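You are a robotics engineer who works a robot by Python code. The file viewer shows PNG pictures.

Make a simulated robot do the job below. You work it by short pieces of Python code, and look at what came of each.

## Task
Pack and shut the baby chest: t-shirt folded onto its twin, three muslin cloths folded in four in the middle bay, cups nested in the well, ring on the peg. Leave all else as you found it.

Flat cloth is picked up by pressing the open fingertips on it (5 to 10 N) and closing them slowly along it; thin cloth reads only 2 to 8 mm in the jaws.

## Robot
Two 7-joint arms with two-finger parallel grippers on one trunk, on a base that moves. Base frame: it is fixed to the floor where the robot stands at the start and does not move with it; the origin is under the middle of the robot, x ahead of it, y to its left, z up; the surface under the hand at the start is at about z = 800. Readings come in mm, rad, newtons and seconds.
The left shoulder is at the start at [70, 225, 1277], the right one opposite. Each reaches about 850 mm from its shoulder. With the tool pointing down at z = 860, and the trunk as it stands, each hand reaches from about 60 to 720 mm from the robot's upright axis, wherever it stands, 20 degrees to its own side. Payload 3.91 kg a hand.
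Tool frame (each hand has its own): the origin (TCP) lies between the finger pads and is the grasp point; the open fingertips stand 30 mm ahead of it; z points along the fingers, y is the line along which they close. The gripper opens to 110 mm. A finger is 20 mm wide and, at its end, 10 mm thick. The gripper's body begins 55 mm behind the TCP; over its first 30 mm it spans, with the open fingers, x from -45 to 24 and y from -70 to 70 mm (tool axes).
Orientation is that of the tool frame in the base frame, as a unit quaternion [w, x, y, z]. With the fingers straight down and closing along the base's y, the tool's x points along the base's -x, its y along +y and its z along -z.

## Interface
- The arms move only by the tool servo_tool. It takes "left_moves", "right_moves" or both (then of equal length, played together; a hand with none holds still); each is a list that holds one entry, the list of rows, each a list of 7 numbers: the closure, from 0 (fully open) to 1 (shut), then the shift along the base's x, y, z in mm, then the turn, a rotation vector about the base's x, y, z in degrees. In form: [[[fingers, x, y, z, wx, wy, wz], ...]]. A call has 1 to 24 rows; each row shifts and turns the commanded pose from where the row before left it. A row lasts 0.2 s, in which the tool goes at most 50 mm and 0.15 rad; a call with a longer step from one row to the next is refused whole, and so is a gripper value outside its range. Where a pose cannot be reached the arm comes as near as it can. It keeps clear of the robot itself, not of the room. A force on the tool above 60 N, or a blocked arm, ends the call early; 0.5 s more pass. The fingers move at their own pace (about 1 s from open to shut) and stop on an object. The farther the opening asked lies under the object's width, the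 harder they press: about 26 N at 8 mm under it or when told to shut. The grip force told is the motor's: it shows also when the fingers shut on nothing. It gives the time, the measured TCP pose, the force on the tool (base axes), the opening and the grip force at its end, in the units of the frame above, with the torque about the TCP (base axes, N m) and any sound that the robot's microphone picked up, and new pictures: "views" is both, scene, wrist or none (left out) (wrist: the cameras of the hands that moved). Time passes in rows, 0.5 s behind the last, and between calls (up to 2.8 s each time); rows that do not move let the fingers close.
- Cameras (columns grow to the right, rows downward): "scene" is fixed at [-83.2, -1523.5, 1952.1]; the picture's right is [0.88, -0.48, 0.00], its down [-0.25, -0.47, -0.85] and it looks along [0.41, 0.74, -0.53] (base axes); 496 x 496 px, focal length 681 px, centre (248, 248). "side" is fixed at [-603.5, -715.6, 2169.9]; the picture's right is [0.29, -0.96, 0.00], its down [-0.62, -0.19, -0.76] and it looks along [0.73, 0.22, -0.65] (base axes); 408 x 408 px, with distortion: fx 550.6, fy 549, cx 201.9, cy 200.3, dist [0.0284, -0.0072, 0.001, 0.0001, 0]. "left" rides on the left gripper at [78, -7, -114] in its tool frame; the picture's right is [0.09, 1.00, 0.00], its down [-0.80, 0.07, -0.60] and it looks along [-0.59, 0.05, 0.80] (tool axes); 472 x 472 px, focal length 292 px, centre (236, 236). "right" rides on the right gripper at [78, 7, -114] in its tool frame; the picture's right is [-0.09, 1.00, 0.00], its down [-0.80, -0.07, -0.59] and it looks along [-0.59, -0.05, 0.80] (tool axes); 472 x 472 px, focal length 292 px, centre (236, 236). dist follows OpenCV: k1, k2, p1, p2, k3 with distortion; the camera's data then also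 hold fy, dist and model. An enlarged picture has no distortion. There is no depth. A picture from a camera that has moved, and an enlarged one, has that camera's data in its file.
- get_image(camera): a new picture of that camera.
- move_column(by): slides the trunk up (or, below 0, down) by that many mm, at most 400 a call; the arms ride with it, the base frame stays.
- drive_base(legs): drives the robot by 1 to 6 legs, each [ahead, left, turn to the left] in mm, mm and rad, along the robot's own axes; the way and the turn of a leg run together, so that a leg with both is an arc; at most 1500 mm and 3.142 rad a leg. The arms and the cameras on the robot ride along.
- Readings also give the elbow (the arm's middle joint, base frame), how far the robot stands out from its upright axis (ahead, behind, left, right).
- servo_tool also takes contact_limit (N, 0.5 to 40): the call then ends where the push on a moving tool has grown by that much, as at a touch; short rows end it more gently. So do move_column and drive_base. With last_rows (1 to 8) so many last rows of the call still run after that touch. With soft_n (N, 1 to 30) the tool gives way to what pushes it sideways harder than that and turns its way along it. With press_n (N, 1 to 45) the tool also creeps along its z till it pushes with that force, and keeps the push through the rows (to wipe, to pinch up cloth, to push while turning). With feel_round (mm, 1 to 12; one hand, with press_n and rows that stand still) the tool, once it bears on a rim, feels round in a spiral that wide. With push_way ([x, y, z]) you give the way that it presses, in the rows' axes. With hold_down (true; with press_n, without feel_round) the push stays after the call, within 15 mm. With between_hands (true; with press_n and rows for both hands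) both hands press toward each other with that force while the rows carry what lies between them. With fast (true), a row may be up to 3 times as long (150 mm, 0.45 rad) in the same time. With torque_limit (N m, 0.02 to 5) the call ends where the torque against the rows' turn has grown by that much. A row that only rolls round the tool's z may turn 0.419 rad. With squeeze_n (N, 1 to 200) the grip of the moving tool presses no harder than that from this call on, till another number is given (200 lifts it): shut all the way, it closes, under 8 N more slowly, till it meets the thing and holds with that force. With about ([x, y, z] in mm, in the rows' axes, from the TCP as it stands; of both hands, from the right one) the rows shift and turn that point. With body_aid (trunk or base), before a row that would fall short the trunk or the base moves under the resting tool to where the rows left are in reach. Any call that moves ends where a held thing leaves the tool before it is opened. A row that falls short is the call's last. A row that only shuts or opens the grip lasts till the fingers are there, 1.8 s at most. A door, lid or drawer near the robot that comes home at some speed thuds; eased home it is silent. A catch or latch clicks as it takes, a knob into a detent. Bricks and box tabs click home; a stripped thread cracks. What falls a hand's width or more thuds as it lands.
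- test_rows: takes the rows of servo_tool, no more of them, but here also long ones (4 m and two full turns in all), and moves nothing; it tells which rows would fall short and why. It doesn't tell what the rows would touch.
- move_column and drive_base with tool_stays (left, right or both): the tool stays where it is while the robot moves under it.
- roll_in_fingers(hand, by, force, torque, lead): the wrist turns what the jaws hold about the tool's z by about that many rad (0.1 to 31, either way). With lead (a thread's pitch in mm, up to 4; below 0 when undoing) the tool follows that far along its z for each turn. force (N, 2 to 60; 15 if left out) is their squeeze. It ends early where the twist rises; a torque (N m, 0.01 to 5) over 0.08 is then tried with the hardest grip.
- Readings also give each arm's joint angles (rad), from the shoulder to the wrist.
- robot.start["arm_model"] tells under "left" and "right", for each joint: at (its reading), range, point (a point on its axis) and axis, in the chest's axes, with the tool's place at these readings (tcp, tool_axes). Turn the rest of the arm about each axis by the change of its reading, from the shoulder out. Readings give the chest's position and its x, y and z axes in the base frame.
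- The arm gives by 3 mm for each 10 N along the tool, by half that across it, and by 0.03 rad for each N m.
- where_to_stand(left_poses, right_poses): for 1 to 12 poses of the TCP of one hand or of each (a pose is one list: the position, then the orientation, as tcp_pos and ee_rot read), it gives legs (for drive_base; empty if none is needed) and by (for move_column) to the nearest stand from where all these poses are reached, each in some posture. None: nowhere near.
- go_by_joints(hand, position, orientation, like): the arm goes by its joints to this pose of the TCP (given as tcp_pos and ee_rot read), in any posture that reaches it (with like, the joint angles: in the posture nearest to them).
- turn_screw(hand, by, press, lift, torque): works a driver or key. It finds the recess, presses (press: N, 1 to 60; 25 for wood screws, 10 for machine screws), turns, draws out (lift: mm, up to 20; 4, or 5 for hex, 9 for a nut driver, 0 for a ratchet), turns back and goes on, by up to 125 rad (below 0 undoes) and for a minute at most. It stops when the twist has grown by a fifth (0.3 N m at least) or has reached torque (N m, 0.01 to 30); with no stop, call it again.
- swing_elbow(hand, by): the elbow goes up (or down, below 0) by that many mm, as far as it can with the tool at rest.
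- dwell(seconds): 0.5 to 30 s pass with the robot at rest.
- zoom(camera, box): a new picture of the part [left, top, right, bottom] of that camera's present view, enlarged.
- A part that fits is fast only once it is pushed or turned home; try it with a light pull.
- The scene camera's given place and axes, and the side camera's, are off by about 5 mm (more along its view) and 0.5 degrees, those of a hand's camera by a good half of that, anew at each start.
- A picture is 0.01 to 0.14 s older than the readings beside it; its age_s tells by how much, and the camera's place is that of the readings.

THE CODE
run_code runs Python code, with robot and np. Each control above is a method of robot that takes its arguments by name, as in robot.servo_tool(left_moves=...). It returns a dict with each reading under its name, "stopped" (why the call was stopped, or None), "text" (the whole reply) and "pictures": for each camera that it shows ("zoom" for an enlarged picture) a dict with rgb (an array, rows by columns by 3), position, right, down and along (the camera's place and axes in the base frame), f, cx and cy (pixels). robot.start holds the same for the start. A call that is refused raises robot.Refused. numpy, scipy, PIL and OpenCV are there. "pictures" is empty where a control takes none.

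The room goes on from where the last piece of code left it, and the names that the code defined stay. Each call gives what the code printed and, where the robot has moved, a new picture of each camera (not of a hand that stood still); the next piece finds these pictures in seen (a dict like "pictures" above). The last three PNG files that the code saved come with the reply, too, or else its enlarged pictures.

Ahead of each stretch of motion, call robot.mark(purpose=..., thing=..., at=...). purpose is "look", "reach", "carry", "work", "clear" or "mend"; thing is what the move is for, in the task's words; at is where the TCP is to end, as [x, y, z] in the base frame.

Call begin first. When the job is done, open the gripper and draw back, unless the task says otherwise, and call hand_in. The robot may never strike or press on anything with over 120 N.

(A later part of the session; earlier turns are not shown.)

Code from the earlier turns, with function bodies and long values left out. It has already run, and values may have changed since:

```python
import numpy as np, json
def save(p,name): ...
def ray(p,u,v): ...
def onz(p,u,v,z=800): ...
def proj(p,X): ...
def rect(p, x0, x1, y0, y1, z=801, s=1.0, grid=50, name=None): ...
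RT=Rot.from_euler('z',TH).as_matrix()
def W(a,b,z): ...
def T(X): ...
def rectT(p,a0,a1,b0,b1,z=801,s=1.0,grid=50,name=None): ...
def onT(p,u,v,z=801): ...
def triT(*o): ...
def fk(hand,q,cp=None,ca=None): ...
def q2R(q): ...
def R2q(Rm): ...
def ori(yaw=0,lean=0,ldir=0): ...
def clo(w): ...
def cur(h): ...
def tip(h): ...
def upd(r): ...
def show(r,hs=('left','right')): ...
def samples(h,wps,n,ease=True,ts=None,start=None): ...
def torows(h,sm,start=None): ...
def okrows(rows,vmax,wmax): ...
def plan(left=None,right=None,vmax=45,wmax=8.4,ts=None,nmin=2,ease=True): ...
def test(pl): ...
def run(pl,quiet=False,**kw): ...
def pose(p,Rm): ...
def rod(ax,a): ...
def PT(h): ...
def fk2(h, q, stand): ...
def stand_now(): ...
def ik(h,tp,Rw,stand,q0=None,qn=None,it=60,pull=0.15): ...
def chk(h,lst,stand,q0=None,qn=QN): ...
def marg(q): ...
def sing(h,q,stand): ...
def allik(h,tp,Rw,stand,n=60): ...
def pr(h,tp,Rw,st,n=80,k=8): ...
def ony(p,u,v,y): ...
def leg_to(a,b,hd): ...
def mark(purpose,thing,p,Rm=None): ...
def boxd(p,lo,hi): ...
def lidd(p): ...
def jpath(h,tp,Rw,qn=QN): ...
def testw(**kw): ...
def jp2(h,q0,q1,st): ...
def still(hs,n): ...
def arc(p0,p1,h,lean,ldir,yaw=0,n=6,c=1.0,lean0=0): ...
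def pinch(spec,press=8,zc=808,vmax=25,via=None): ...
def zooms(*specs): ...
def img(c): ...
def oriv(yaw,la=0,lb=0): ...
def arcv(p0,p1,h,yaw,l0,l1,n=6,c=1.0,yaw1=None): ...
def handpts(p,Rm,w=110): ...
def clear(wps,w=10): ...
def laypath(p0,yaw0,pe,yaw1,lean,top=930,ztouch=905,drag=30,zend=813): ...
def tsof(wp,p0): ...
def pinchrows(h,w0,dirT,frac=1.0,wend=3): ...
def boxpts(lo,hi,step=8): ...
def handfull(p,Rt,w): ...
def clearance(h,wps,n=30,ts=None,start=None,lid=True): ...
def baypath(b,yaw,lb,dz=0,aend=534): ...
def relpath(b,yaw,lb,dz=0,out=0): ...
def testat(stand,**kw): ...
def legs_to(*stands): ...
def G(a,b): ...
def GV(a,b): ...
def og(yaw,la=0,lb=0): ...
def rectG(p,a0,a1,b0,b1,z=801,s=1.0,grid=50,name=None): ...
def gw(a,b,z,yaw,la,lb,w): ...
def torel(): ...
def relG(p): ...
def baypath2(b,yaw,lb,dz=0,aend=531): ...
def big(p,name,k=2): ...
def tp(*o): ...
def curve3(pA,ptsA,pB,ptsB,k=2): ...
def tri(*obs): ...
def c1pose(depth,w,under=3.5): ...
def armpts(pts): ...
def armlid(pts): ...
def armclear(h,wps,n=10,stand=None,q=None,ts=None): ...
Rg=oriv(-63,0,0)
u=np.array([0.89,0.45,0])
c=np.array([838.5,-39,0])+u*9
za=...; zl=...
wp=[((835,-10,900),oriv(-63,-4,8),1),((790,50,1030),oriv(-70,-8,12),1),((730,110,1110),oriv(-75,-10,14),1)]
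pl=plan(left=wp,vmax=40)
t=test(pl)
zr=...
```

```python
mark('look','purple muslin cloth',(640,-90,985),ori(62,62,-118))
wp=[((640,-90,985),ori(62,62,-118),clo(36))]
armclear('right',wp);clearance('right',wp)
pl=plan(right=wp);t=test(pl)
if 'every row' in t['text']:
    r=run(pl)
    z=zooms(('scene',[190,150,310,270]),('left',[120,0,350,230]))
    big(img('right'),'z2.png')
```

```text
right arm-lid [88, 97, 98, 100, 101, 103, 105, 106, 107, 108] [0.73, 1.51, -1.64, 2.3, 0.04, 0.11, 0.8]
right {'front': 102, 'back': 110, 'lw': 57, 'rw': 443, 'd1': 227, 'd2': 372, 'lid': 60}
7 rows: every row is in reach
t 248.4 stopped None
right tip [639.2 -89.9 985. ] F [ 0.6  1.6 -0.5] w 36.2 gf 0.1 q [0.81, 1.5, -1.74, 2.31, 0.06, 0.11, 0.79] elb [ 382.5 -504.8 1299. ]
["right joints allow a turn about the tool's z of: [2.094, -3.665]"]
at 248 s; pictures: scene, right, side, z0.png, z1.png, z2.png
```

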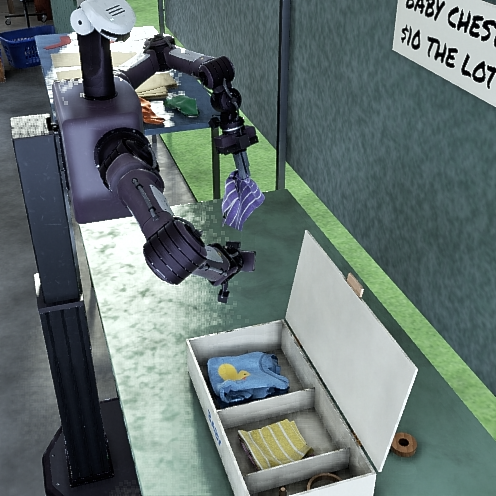

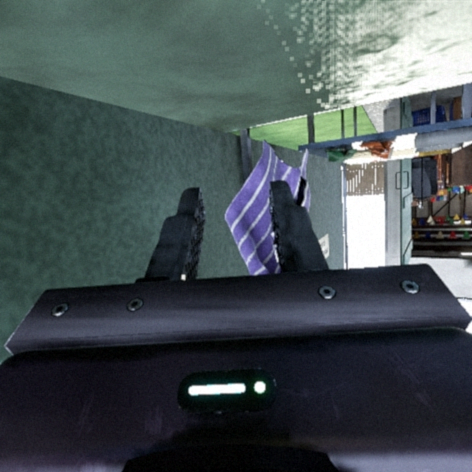

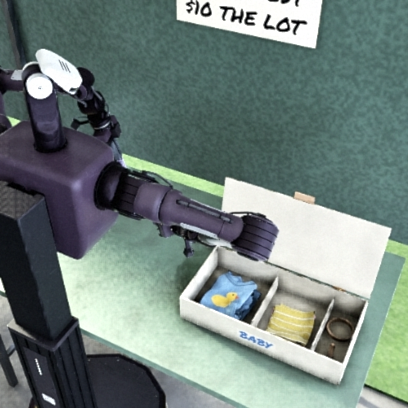

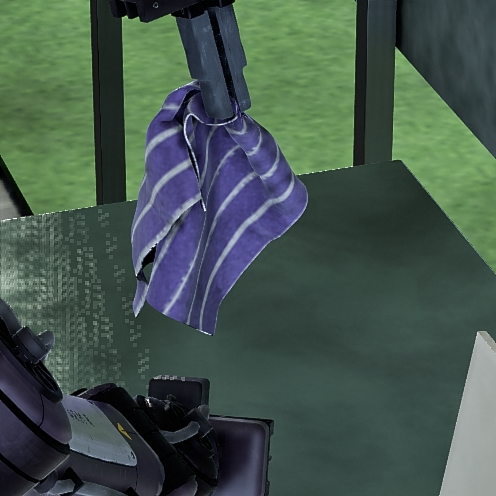

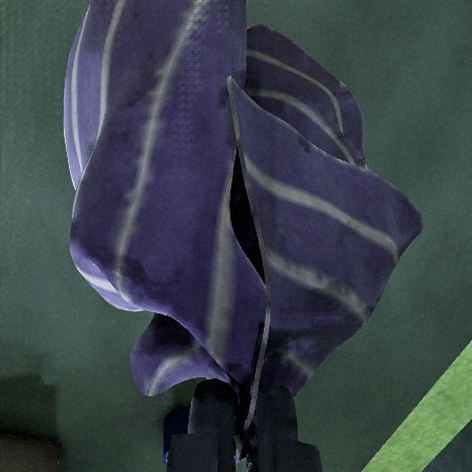

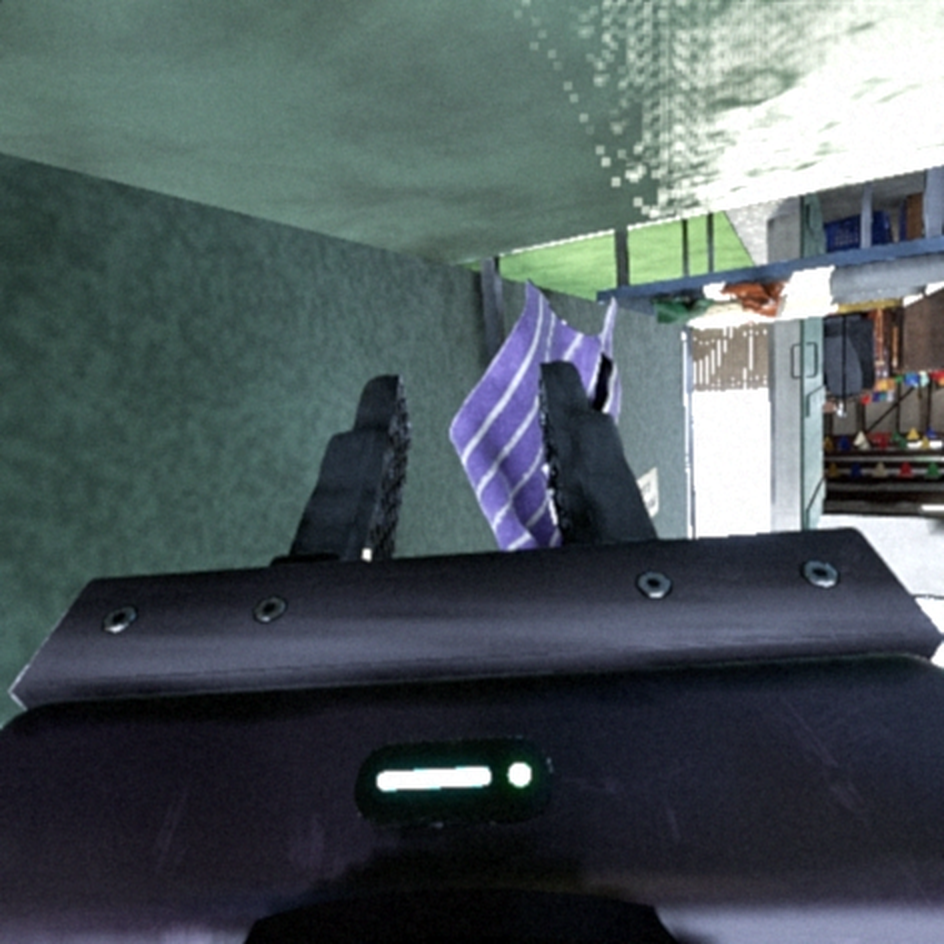

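```python
zs=robot.zoom(camera='scene',box=[200,155,283,238])['pictures']['zoom'];big(zs,'z0.png')
zr=robot.zoom(camera='right',box=[200,125,340,265])['pictures']['zoom'];big(zr,'z1.png')
p,Rm=cur('left')
for x in(10,-10):
    for y in(-12,12): print(x,y,proj(zs,p+Rm@[x,y,30])*2)
p,Rm=cur('right')
for y in(-18.1,18.1): print(proj(zr,p+Rm@[10,y,30])*2)
```

```text
10 -12 [500.4 293.9]
10 12 [584.6 258.7]
-10 -12 [544.6 304.2]
-10 12 [629.2 268.7]
[  2.6 383.1]
[456.5 346.8]
at 248 s; pictures: z0.png, z1.png
```

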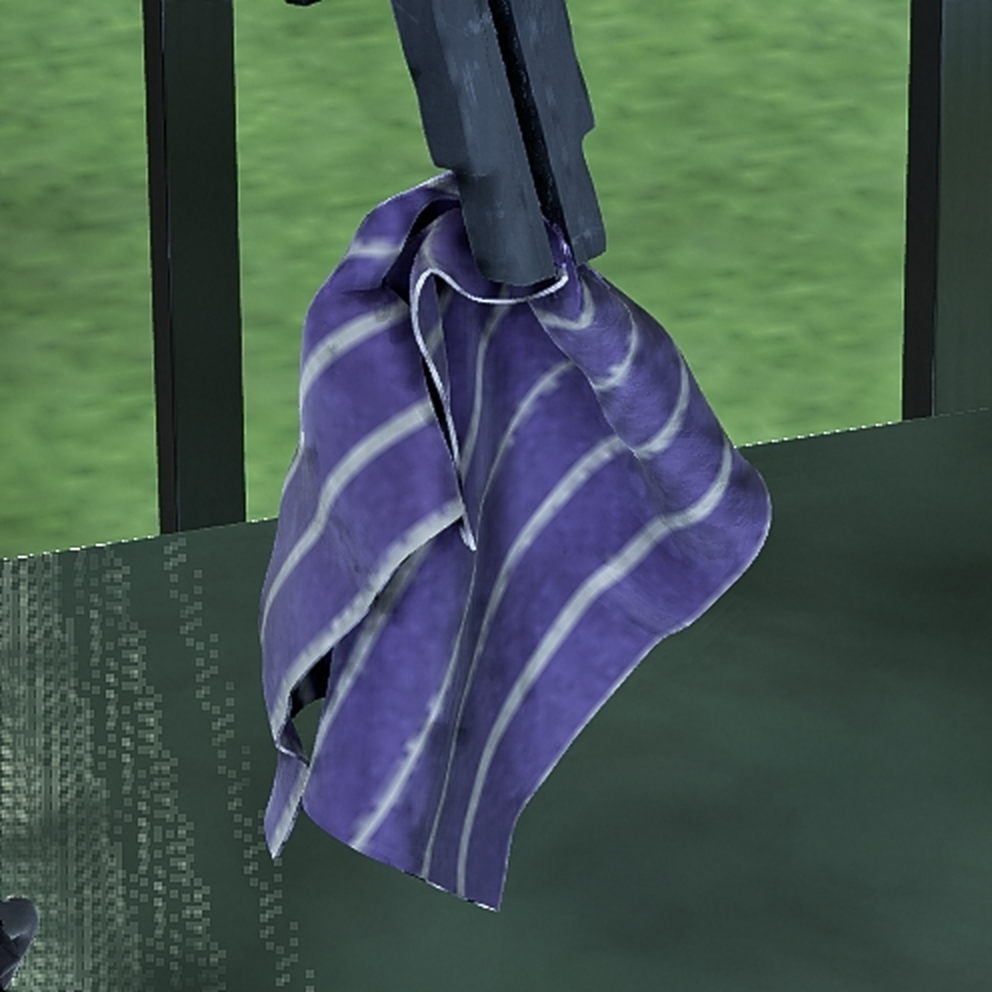

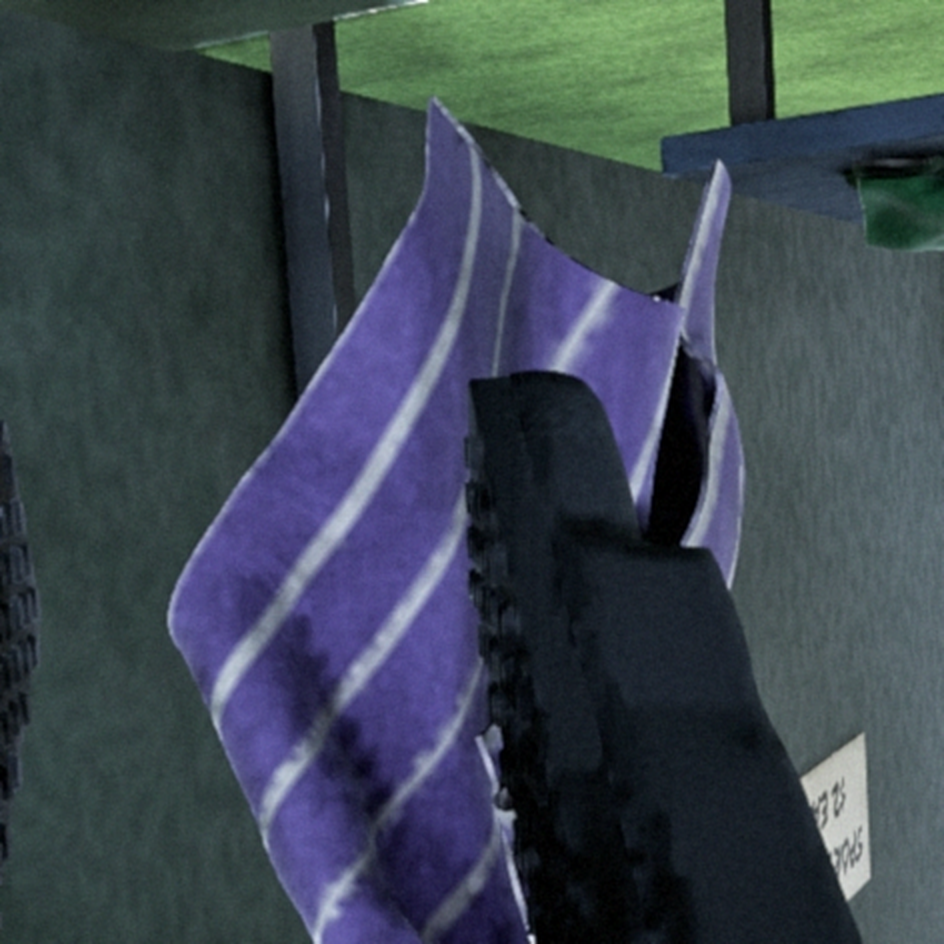

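```python
def sr(s,r_): return triT((zs,(s[0]+19)/2,(s[1]+15)/2),(zr,(r_[0]-13)/2,(r_[1]-22)/2))
for n,s,r_ in(('C3',(498,910),(433,98)),('s1',(461,893),(474,146)),('s2',(427,879),(517,208)),('s3',(355,848),(612,284)),('plain kink',(522,808),(421,205)),('elbow',(771,510),(168,615)),('C4',(274,858),(720,160)),('C2',(472,548),(480,738))):
    print(n,sr(s,r_))
```

```text
C3 (array([725.6, 142.4, 913. ]), [0.43, 0.43])
s1 (array([713.6, 134.1, 924.9]), [0.7, 0.7])
s2 (array([700.1, 120.4, 939.2]), [0.41, 0.41])
s3 (array([679.9, 113.7, 955.5]), [0.57, 0.57])
plain kink (array([737.6, 159.2, 931. ]), [0.42, 0.42])
elbow (array([ 796.6,  140.4, 1014.1]), [1.33, 1.33])
C4 (array([671.6, 154.6, 931.6]), [0.7, 0.7])
C2 (array([ 708. ,  106.8, 1036.4]), [0.61, 0.61])
at 248 s; pictures: none, as the robot has not moved
```

```python
Rq=ori(45,80,-135);Rqt=RT.T@Rq;print(Rqt)
C3=np.array([725.6,142.4,913.]);Gp=C3+np.array([-2,2,17])
mark('reach','purple muslin cloth',Gp+Rqt[:,2]*14,Rq)
wp=[((655,20,960),ori(52,73,-128),clo(42)),(Gp-Rqt[:,2]*45,Rq,clo(42))]
pl=plan(right=wp);t=test(pl)
if 'every row' in t['text']:
    r=run(pl)
    zs=robot.zoom(camera='scene',box=[190,170,273,253])['pictures']['zoom'];big(zs,'z0.png')
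    zr=robot.zoom(camera='right',box=[160,110,320,270])['pictures']['zoom'];big(zr,'z1.png')
    print(proj(zr,W(*C3))*2)
```

```text
[[-0.1 -0.7  0.7]
 [-0.1  0.7  0.7]
 [-1.  -0.  -0.2]]
7 rows: every row is in reach
t 250.9 stopped None
right tip [692.9 112.9 938.1] F [ 0.2  4.3 -2. ] w 40.3 gf 0.0 q [0.5, 0.59, -1.76, 1.83, 0.75, -0.2, 0.56] elb [ 479.7 -357.9 1099. ]
["right joints allow a turn about the tool's z of: [3.316, -3.84]"]
[411.3 162.1]
at 251 s; pictures: scene, right, side, z0.png, z1.png
```

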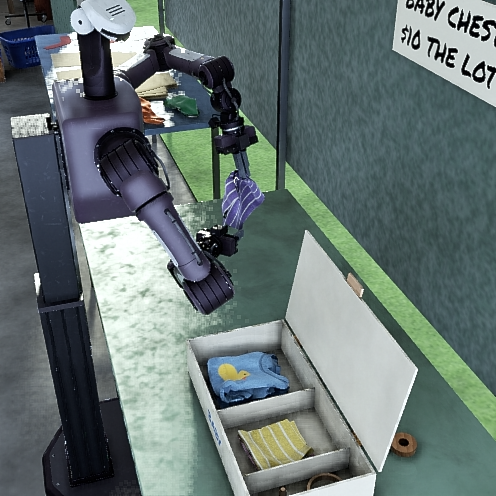

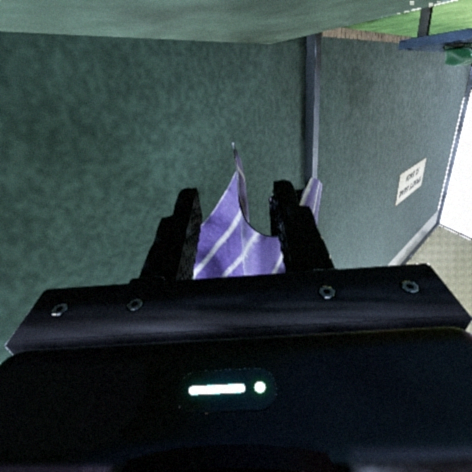

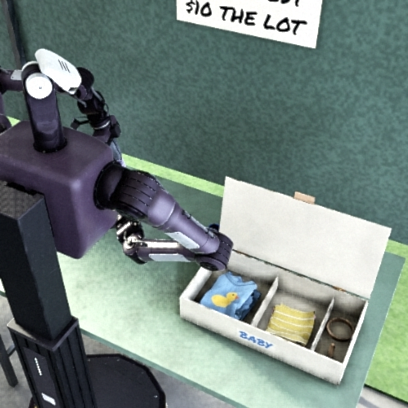

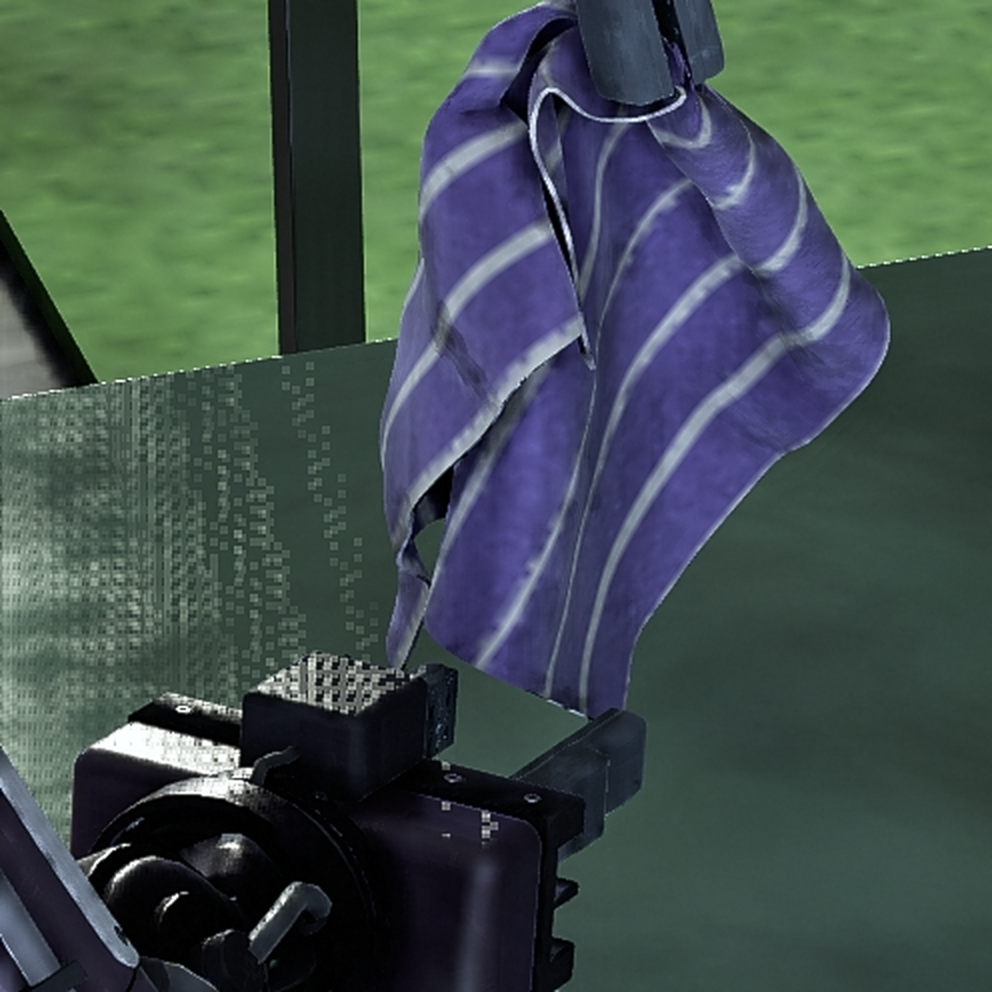

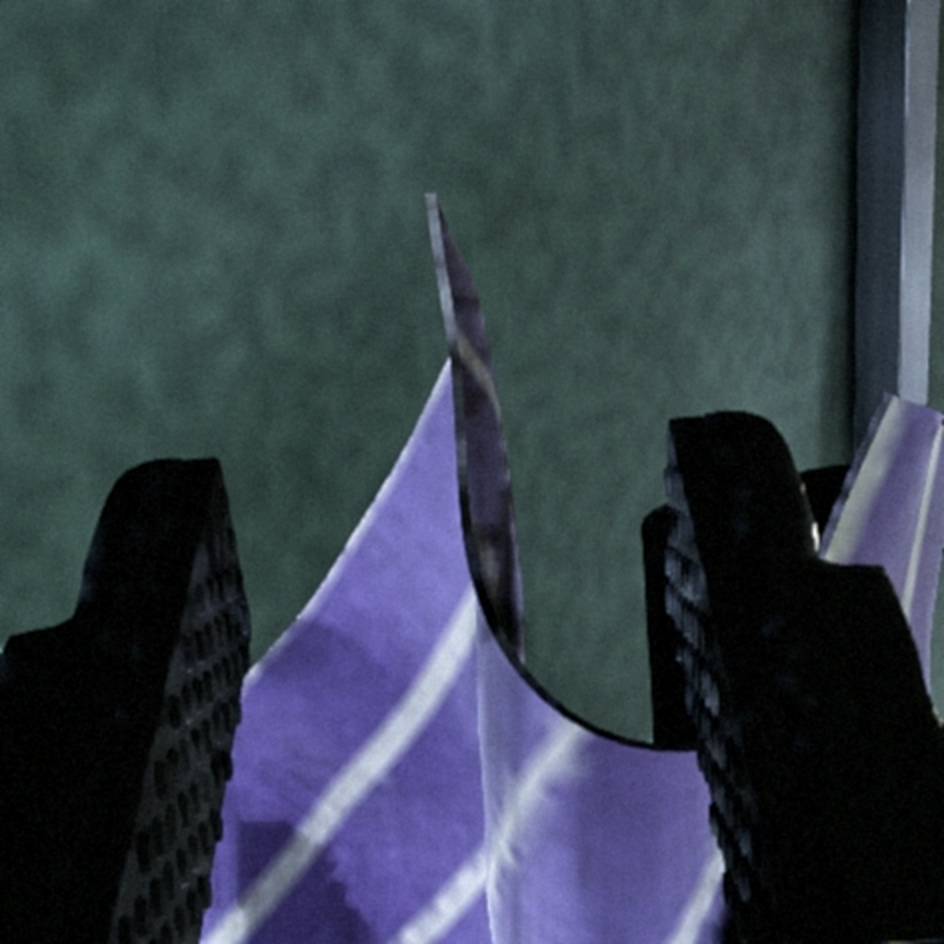

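```python
t0=tip('right')
r=run(plan(right=[(t0+Rqt@[0.5,0.5,56],Rq,clo(36))],vmax=18),quiet=True)
za=robot.zoom(camera='right',box=[160,110,320,270])['pictures']['zoom'];save(za,'z2.png')
r=run({'right':[[clo(w),0,0,0,0,0,0] for w in(24,14,0,0,0)]})
z=zooms(('right',[160,110,320,270]),('scene',[200,180,283,263]))
```

```text
t 254.3 stopped None
right tip [731.8 151.9 927.6] F [ 0.   2.8 -1.7] w 1.9 gf 25.9 q [0.53, 0.44, -1.7, 1.65, 0.68, -0.21, 0.63] elb [ 496.1 -318.4 1086. ]
["right joints allow a turn about the tool's z of: [3.316, -4.189]"]
at 254 s; pictures: scene, right, side, z2.png, z0.png, z1.png
```

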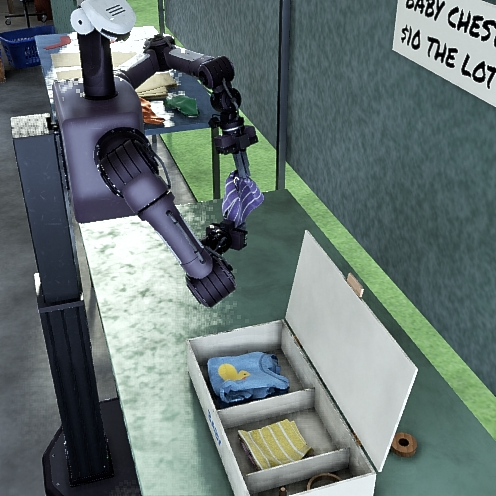

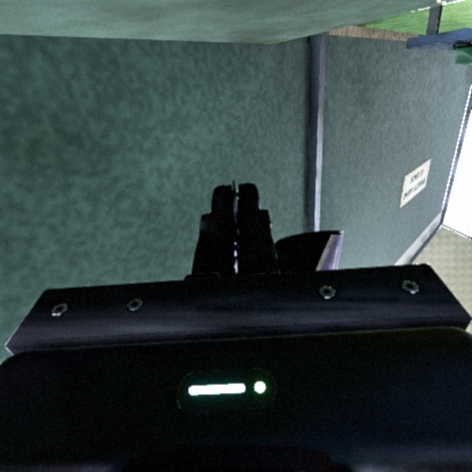

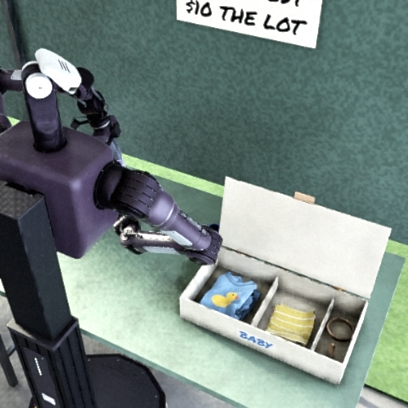

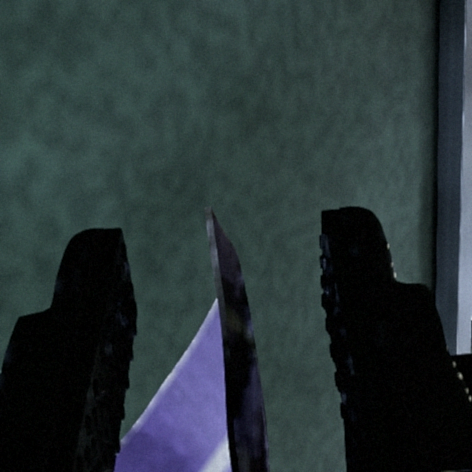

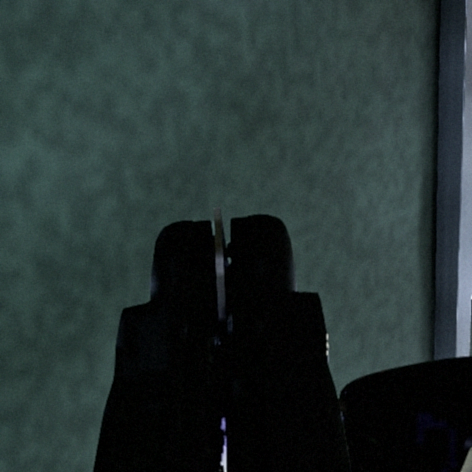

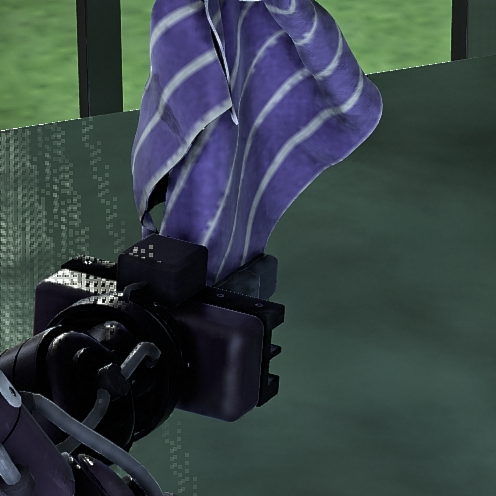

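```python
mark('work','purple muslin cloth',(715,90,1150),ori(75,22,-110))
Lw=[((735,215,1085),oriv(-80,-8,18),1),((730,265,1045),oriv(-85,-8,24),1),((720,285,1030),oriv(-85,-10,28),clo(36)),((660,330,975),ori(-62,62,118),clo(40))]
Rw_=[((728,135,975),ori(52,62,-130),1),((722,125,1055),ori(62,40,-122),1),((718,112,1100),ori(70,28,-115),1),((715,90,1150),ori(75,22,-110),1)]
tsx=[0.25,0.48,0.68,1]
armclear('right',Rw_,ts=tsx)
pl=plan(left=Lw,right=Rw_,ts=tsx,vmax=36,nmin=16);t=test(pl)
sl=samples('left',Lw,12,False,tsx);sr_=samples('right',Rw_,12,False,tsx)
print([ (round(np.linalg.norm((a[0]+30*a[1][:,2])-(b[0]+30*b[1][:,2]))),round(a[2],2)) for a,b in zip(sl,sr_)])
```

```text
right arm-lid [150, 142, 126, 101, 73, 79, 107, 137, 166, 193] [1.77, 0.37, -1.47, 1.89, -1.31, 0.11, 1.84]
16 rows: every row is in reach
[(162, 1.0), (146, 1.0), (136, 1.0), (126, 1.0), (129, 1.0), (145, 0.97), (163, 0.83), (183, 0.69), (207, 0.66), (235, 0.66), (267, 0.65), (302, 0.64)]
at 254 s; pictures: scene, side
```

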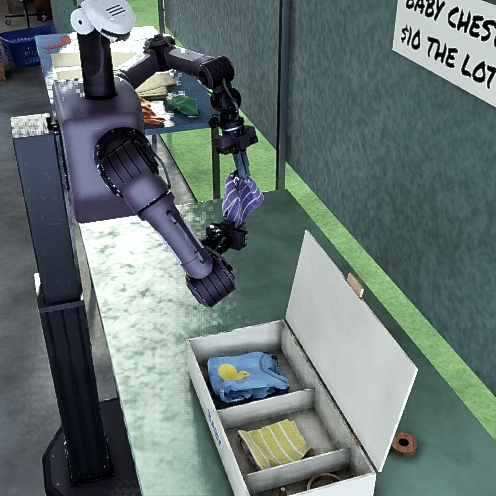

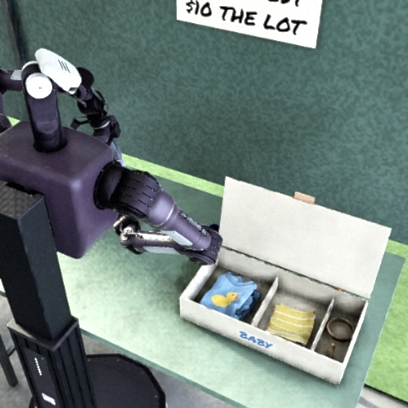

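```python
pl=plan(left=Lw[:2],right=Rw_[:2],ts=[0.5,1],vmax=36)
pl['left'].append([clo(40),0,0,0,0,0,0]);pl['right'].append([1,0,0,0,0,0,0])
r=run(pl)
if not r['stopped'] and r['left_grip_width']>30:
    pl=plan(left=Lw[3:],right=Rw_[3:],vmax=34);t=test(pl)
    if 'every row' in t['text']:
        r=run(pl)
        zs=robot.zoom(camera='scene',box=[180,150,320,290])['pictures']['zoom'];big(zs,'z0.png')
```

```text
t 257.4 stopped None
left tip [ 729.9  263.8 1045.2] F [-0.4  2.1 -0.8] w 39.8 gf 0.1 q [1.7, 1.39, -1.76, 2.07, -1.12, 0.22, 0.82] elb [ 441.6  534.9 1335. ]
right tip [ 721.6  125.3 1055. ] F [ 1.3  1.5 -1.7] w 1.9 gf 25.7 q [1.07, 0.43, -1.23, 2.02, -1.14, -0.62, 1.69] elb [ 607.6 -317.3 1201. ]
["left joints allow a turn about the tool's z of: [3.84, -2.094]", "right joints allow a turn about the tool's z of: [1.396, -5.411]"]
7 rows: every row is in reach
t 259.4 stopped None
left tip [659.9 330.2 974.8] F [-0.6 -1.6 -1.4] w 39.8 gf 0.0 q [1.46, 1.83, -2.2, 1.93, -0.26, 0.71, 0.68] elb [ 306.   538.6 1324. ]
right tip [ 714.9   90.5 1150.4] F [ 0.9  1.5 -1.8] w 1.9 gf 26.1 q [1.68, 0.35, -1.36, 1.89, -1.4, 0.05, 1.82] elb [ 644.4 -295.6 1364. ]
["left joints allow a turn about the tool's z of: [3.84, -2.618]", "right joints allow a turn about the tool's z of: [1.222, -5.061]"]
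at 260 s; pictures: scene, right, left, side, z0.png
```

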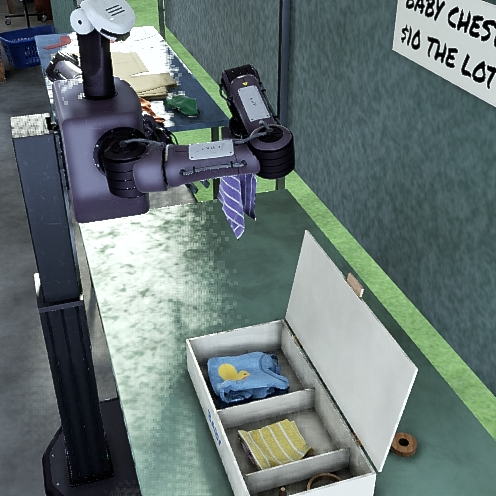

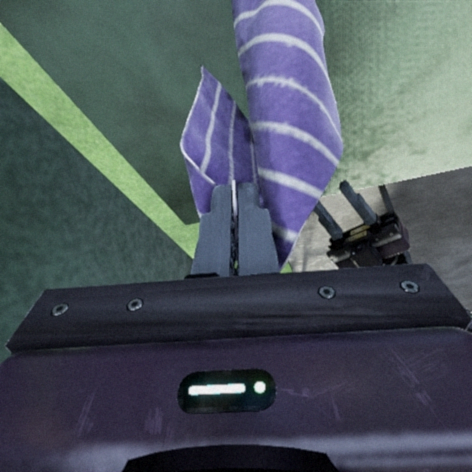

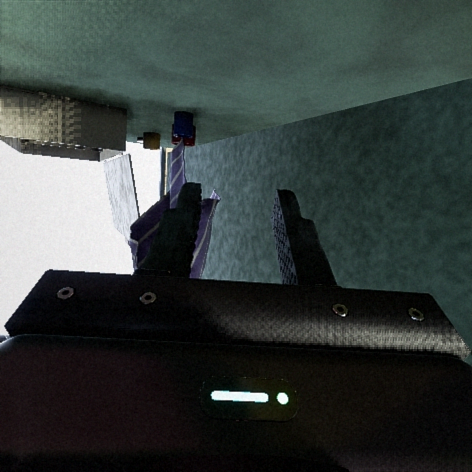

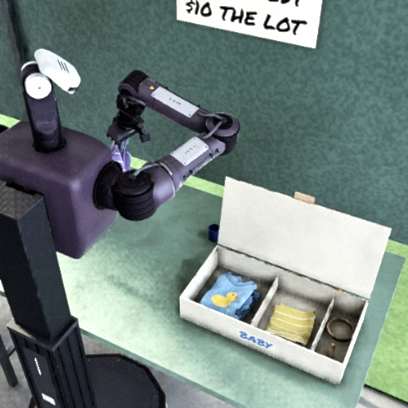

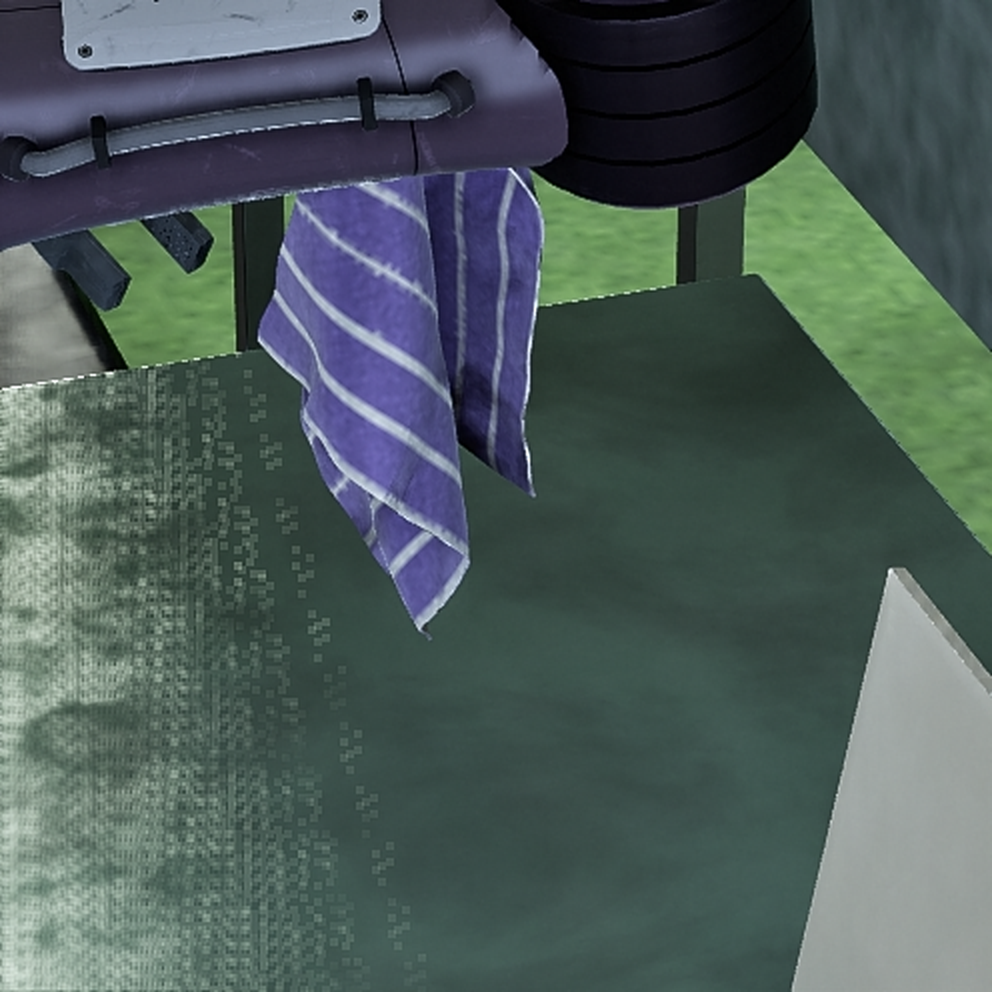

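```python
zs=robot.zoom(camera='scene',box=[200,165,283,248])['pictures']['zoom'];big(zs,'z0.png')
zl=robot.zoom(camera='left',box=[100,100,280,280])['pictures']['zoom'];big(zl,'z1.png')
zr=robot.zoom(camera='right',box=[120,0,400,280])['pictures']['zoom'];big(zr,'z2.png')
Zback=robot.zoom(camera='left',box=[120,90,200,170])['pictures']['zoom']
```

```text
at 263 s; pictures: z0.png, z1.png, z2.png
```

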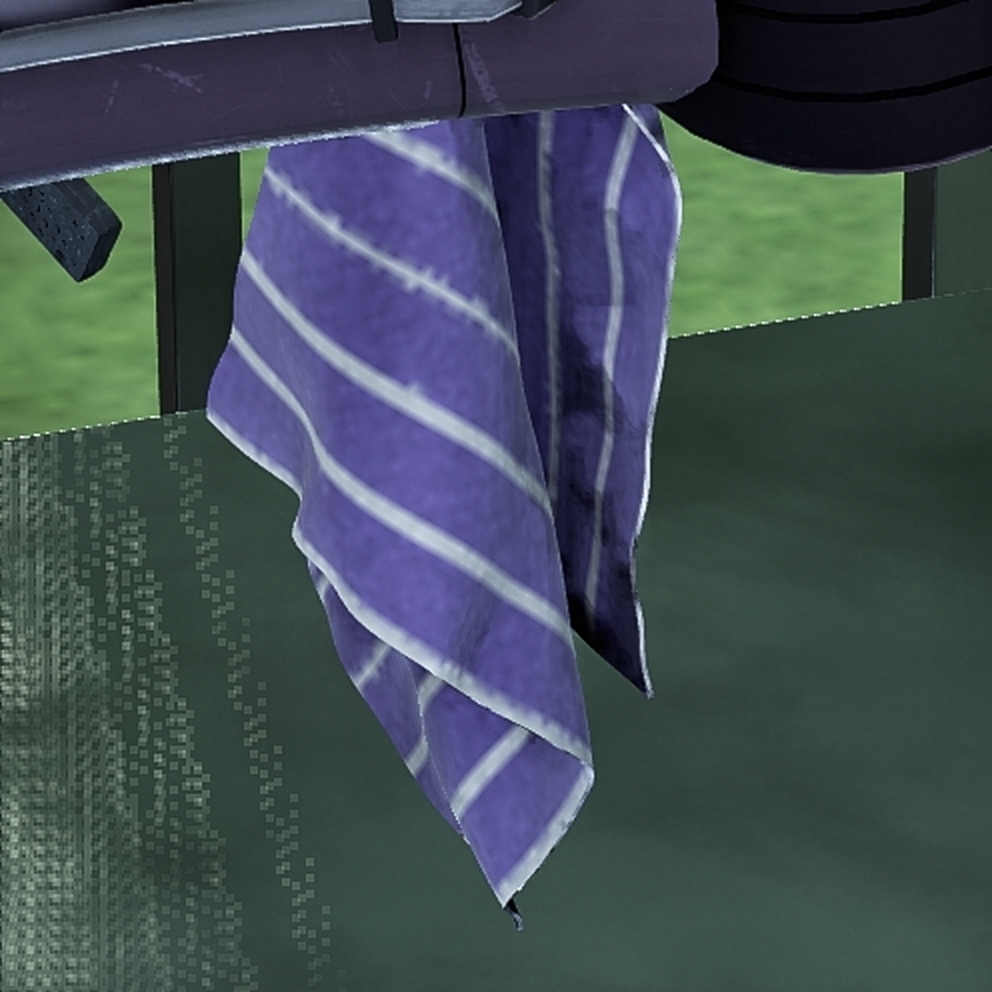

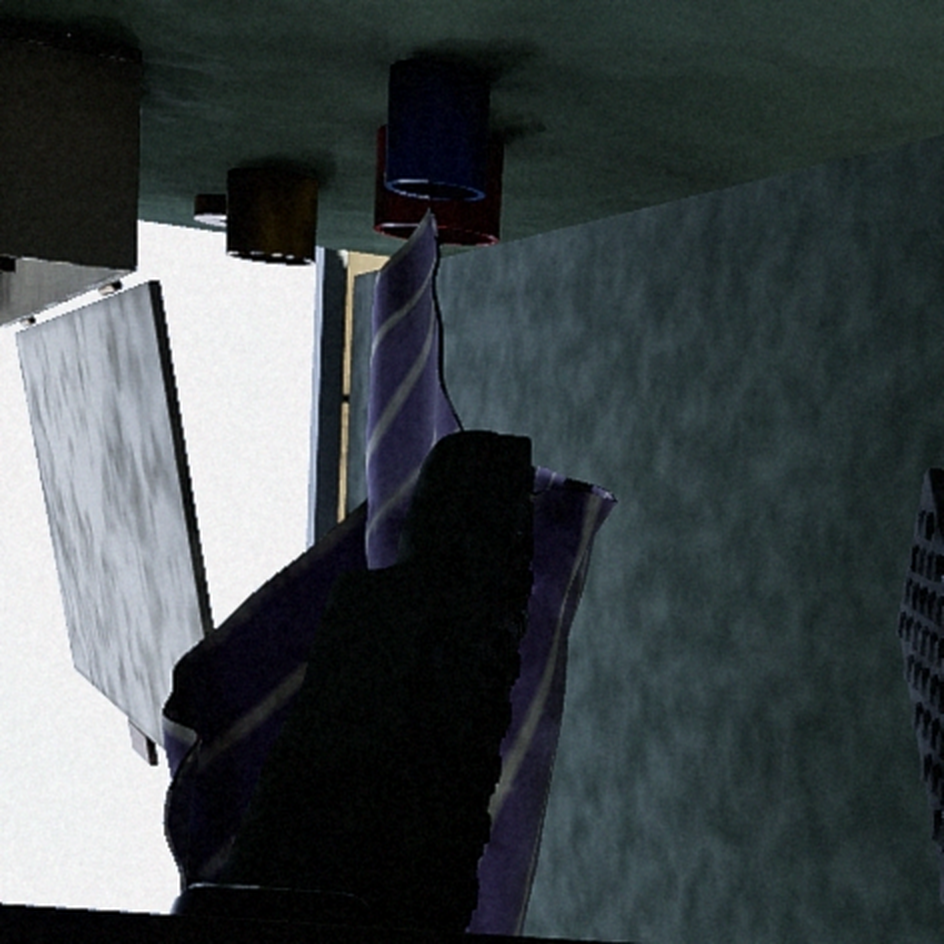

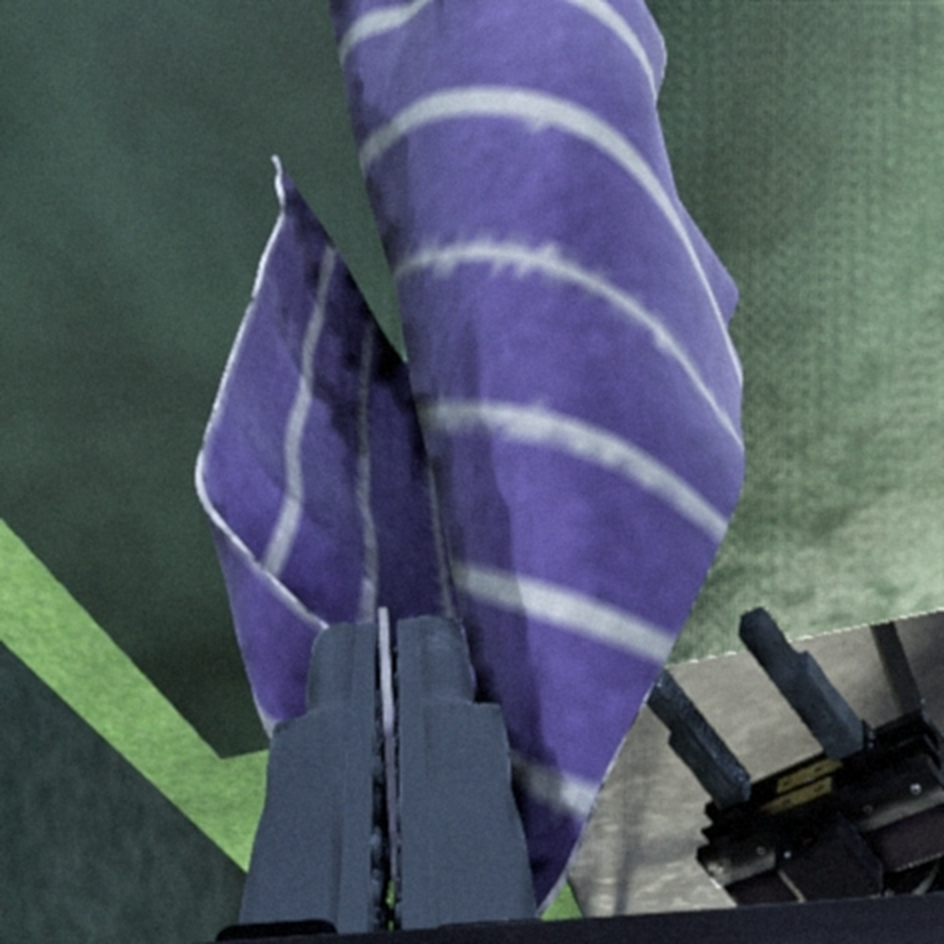

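```python
def cor(n,u,v):
    d={'s':(zs,19,15),'l':(zl,-15,-28),'r':(zr,-13,-22)}[n]
    return (d[0],u+d[1],v+d[2],2)
print('C1',tp(cor('s',650,697),cor('l',616,499),cor('r',276,157)), tp(cor('l',616,499),cor('r',276,157)))
print('C4',tp(cor('s',207,416),cor('l',162,712),cor('r',738,293)), tp(cor('l',162,712),cor('r',738,293)))
print('C2',tp(cor('s',520,930),cor('l',430,208)))
print('C1 s1',tp(cor('s',588,628),cor('r',330,248)))
big(zs,'a.png');big(zl,'b.png');big(zr,'c.png')
```

```text
C1 (array([752.7,  90.7, 966.5]), [6.1, 11.16, 6.53]) (array([756.1,  88.6, 968.4]), [8.46, 8.46])
C4 (array([ 644.2,  123.6, 1032.2]), [9.24, 7.51, 2.17]) (array([ 641.6,  125.9, 1024.9]), [1.08, 1.08])
C2 (array([710.9,  87.8, 905. ]), [2.51, 2.51])
C1 s1 (array([739.5, 107.2, 976.6]), [2.69, 2.69])
at 263 s; pictures: a.png, b.png, c.png
```

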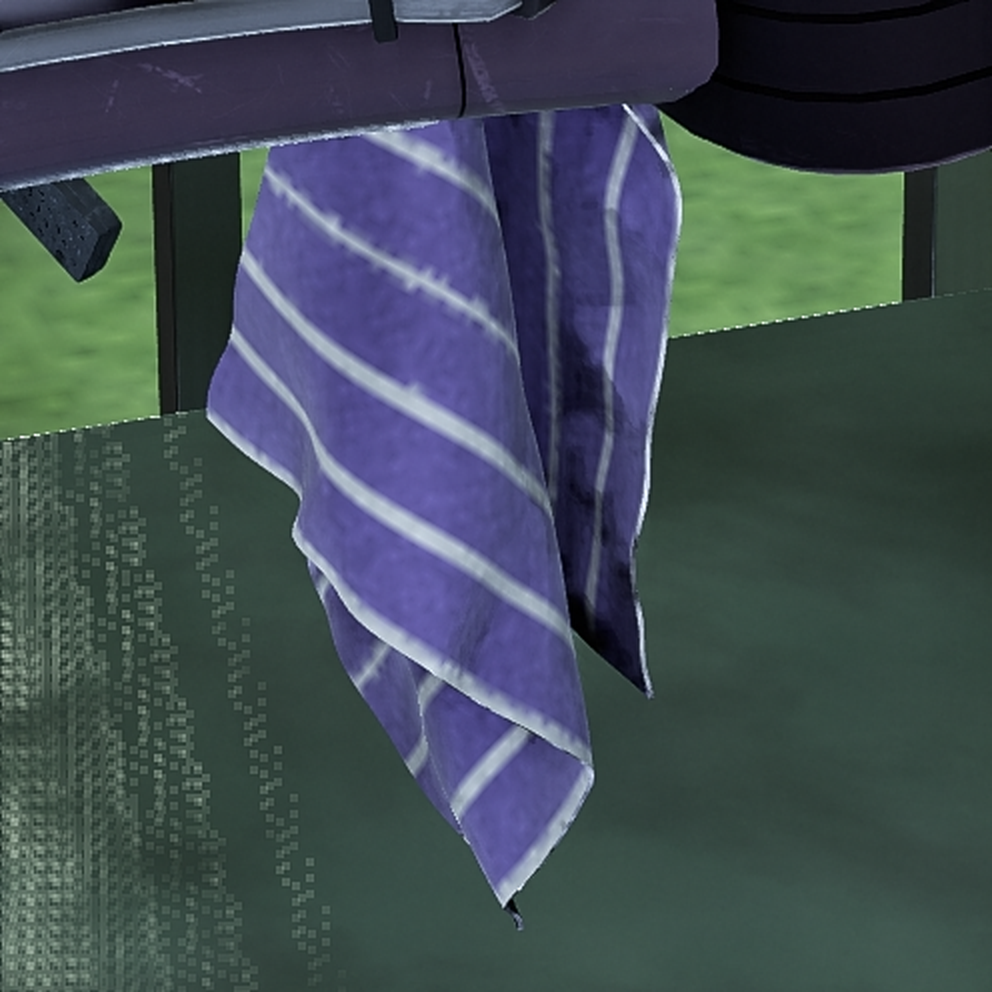

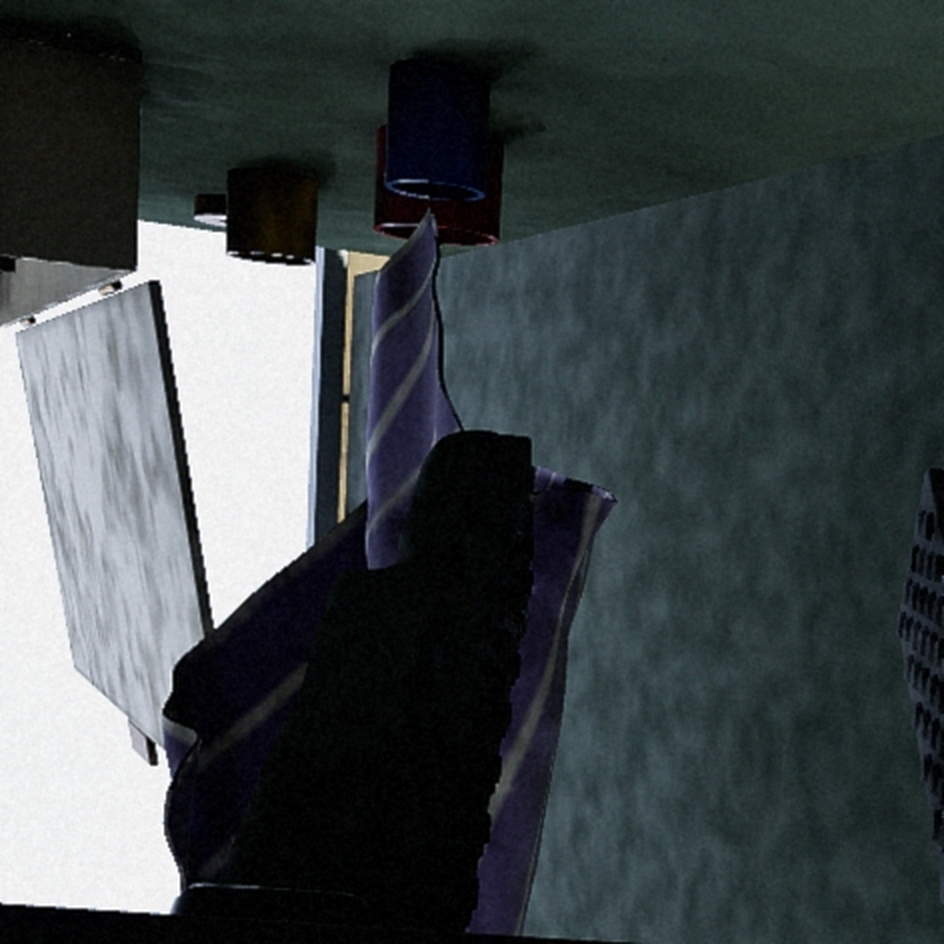

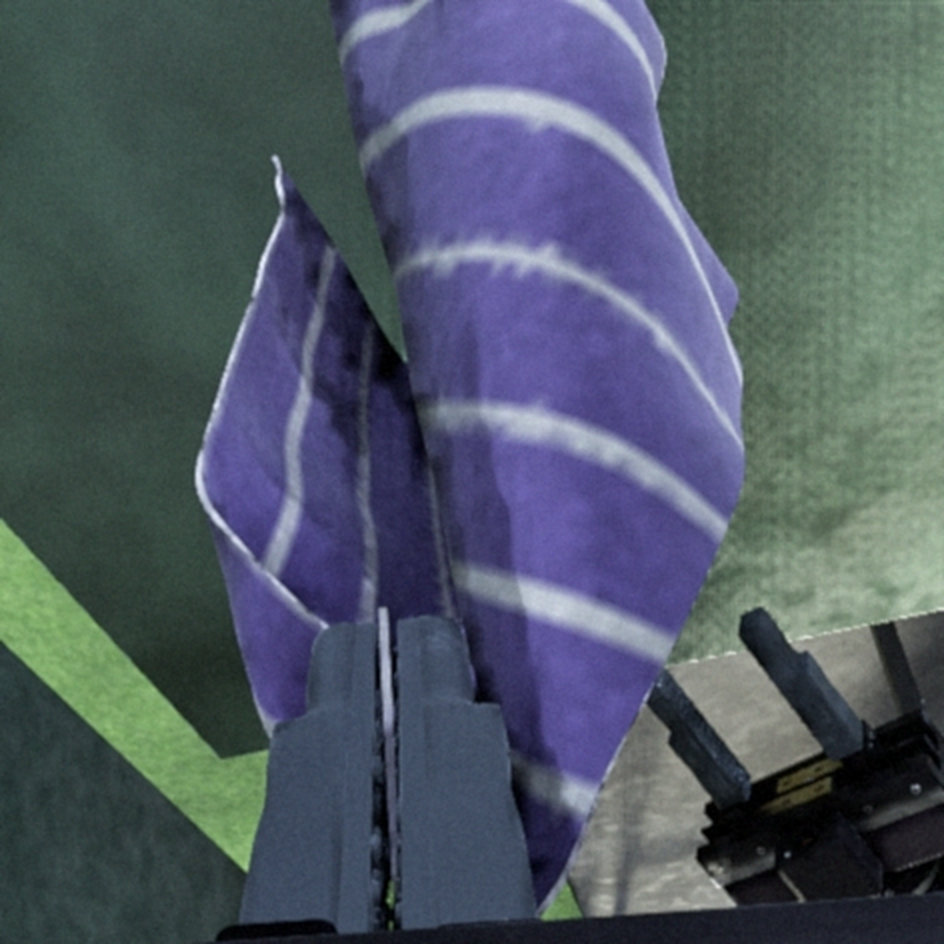

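```python
pl_=img('left');pr_=img('right');ps_=img('scene');pd_=img('side')
big(pl_,'a.png');big(pr_,'b.png');big(pd_,'c.png')
for c,p in(('scene',ps_),('side',pd_),('left',pl_),('right',pr_)):
    print(c,[np.round(proj(p,W(*x))) for x in [(715,90,1150),(644,124,1030),(753,90,967),(711,88,905)]])
```

```text
scene [array([245., 168.]), array([218., 205.]), array([258., 224.]), array([245., 245.])]
side [array([121., 148.]), array([104., 186.]), array([132., 185.]), array([127., 206.])]
left [array([176., 313.]), array([131., 235.]), array([208., 186.]), array([181., 136.])]
right [array([235., 195.]), array([334.,  82.]), array([196.,  48.]), array([238.,  -3.])]
at 263 s; pictures: a.png, b.png, c.png
```

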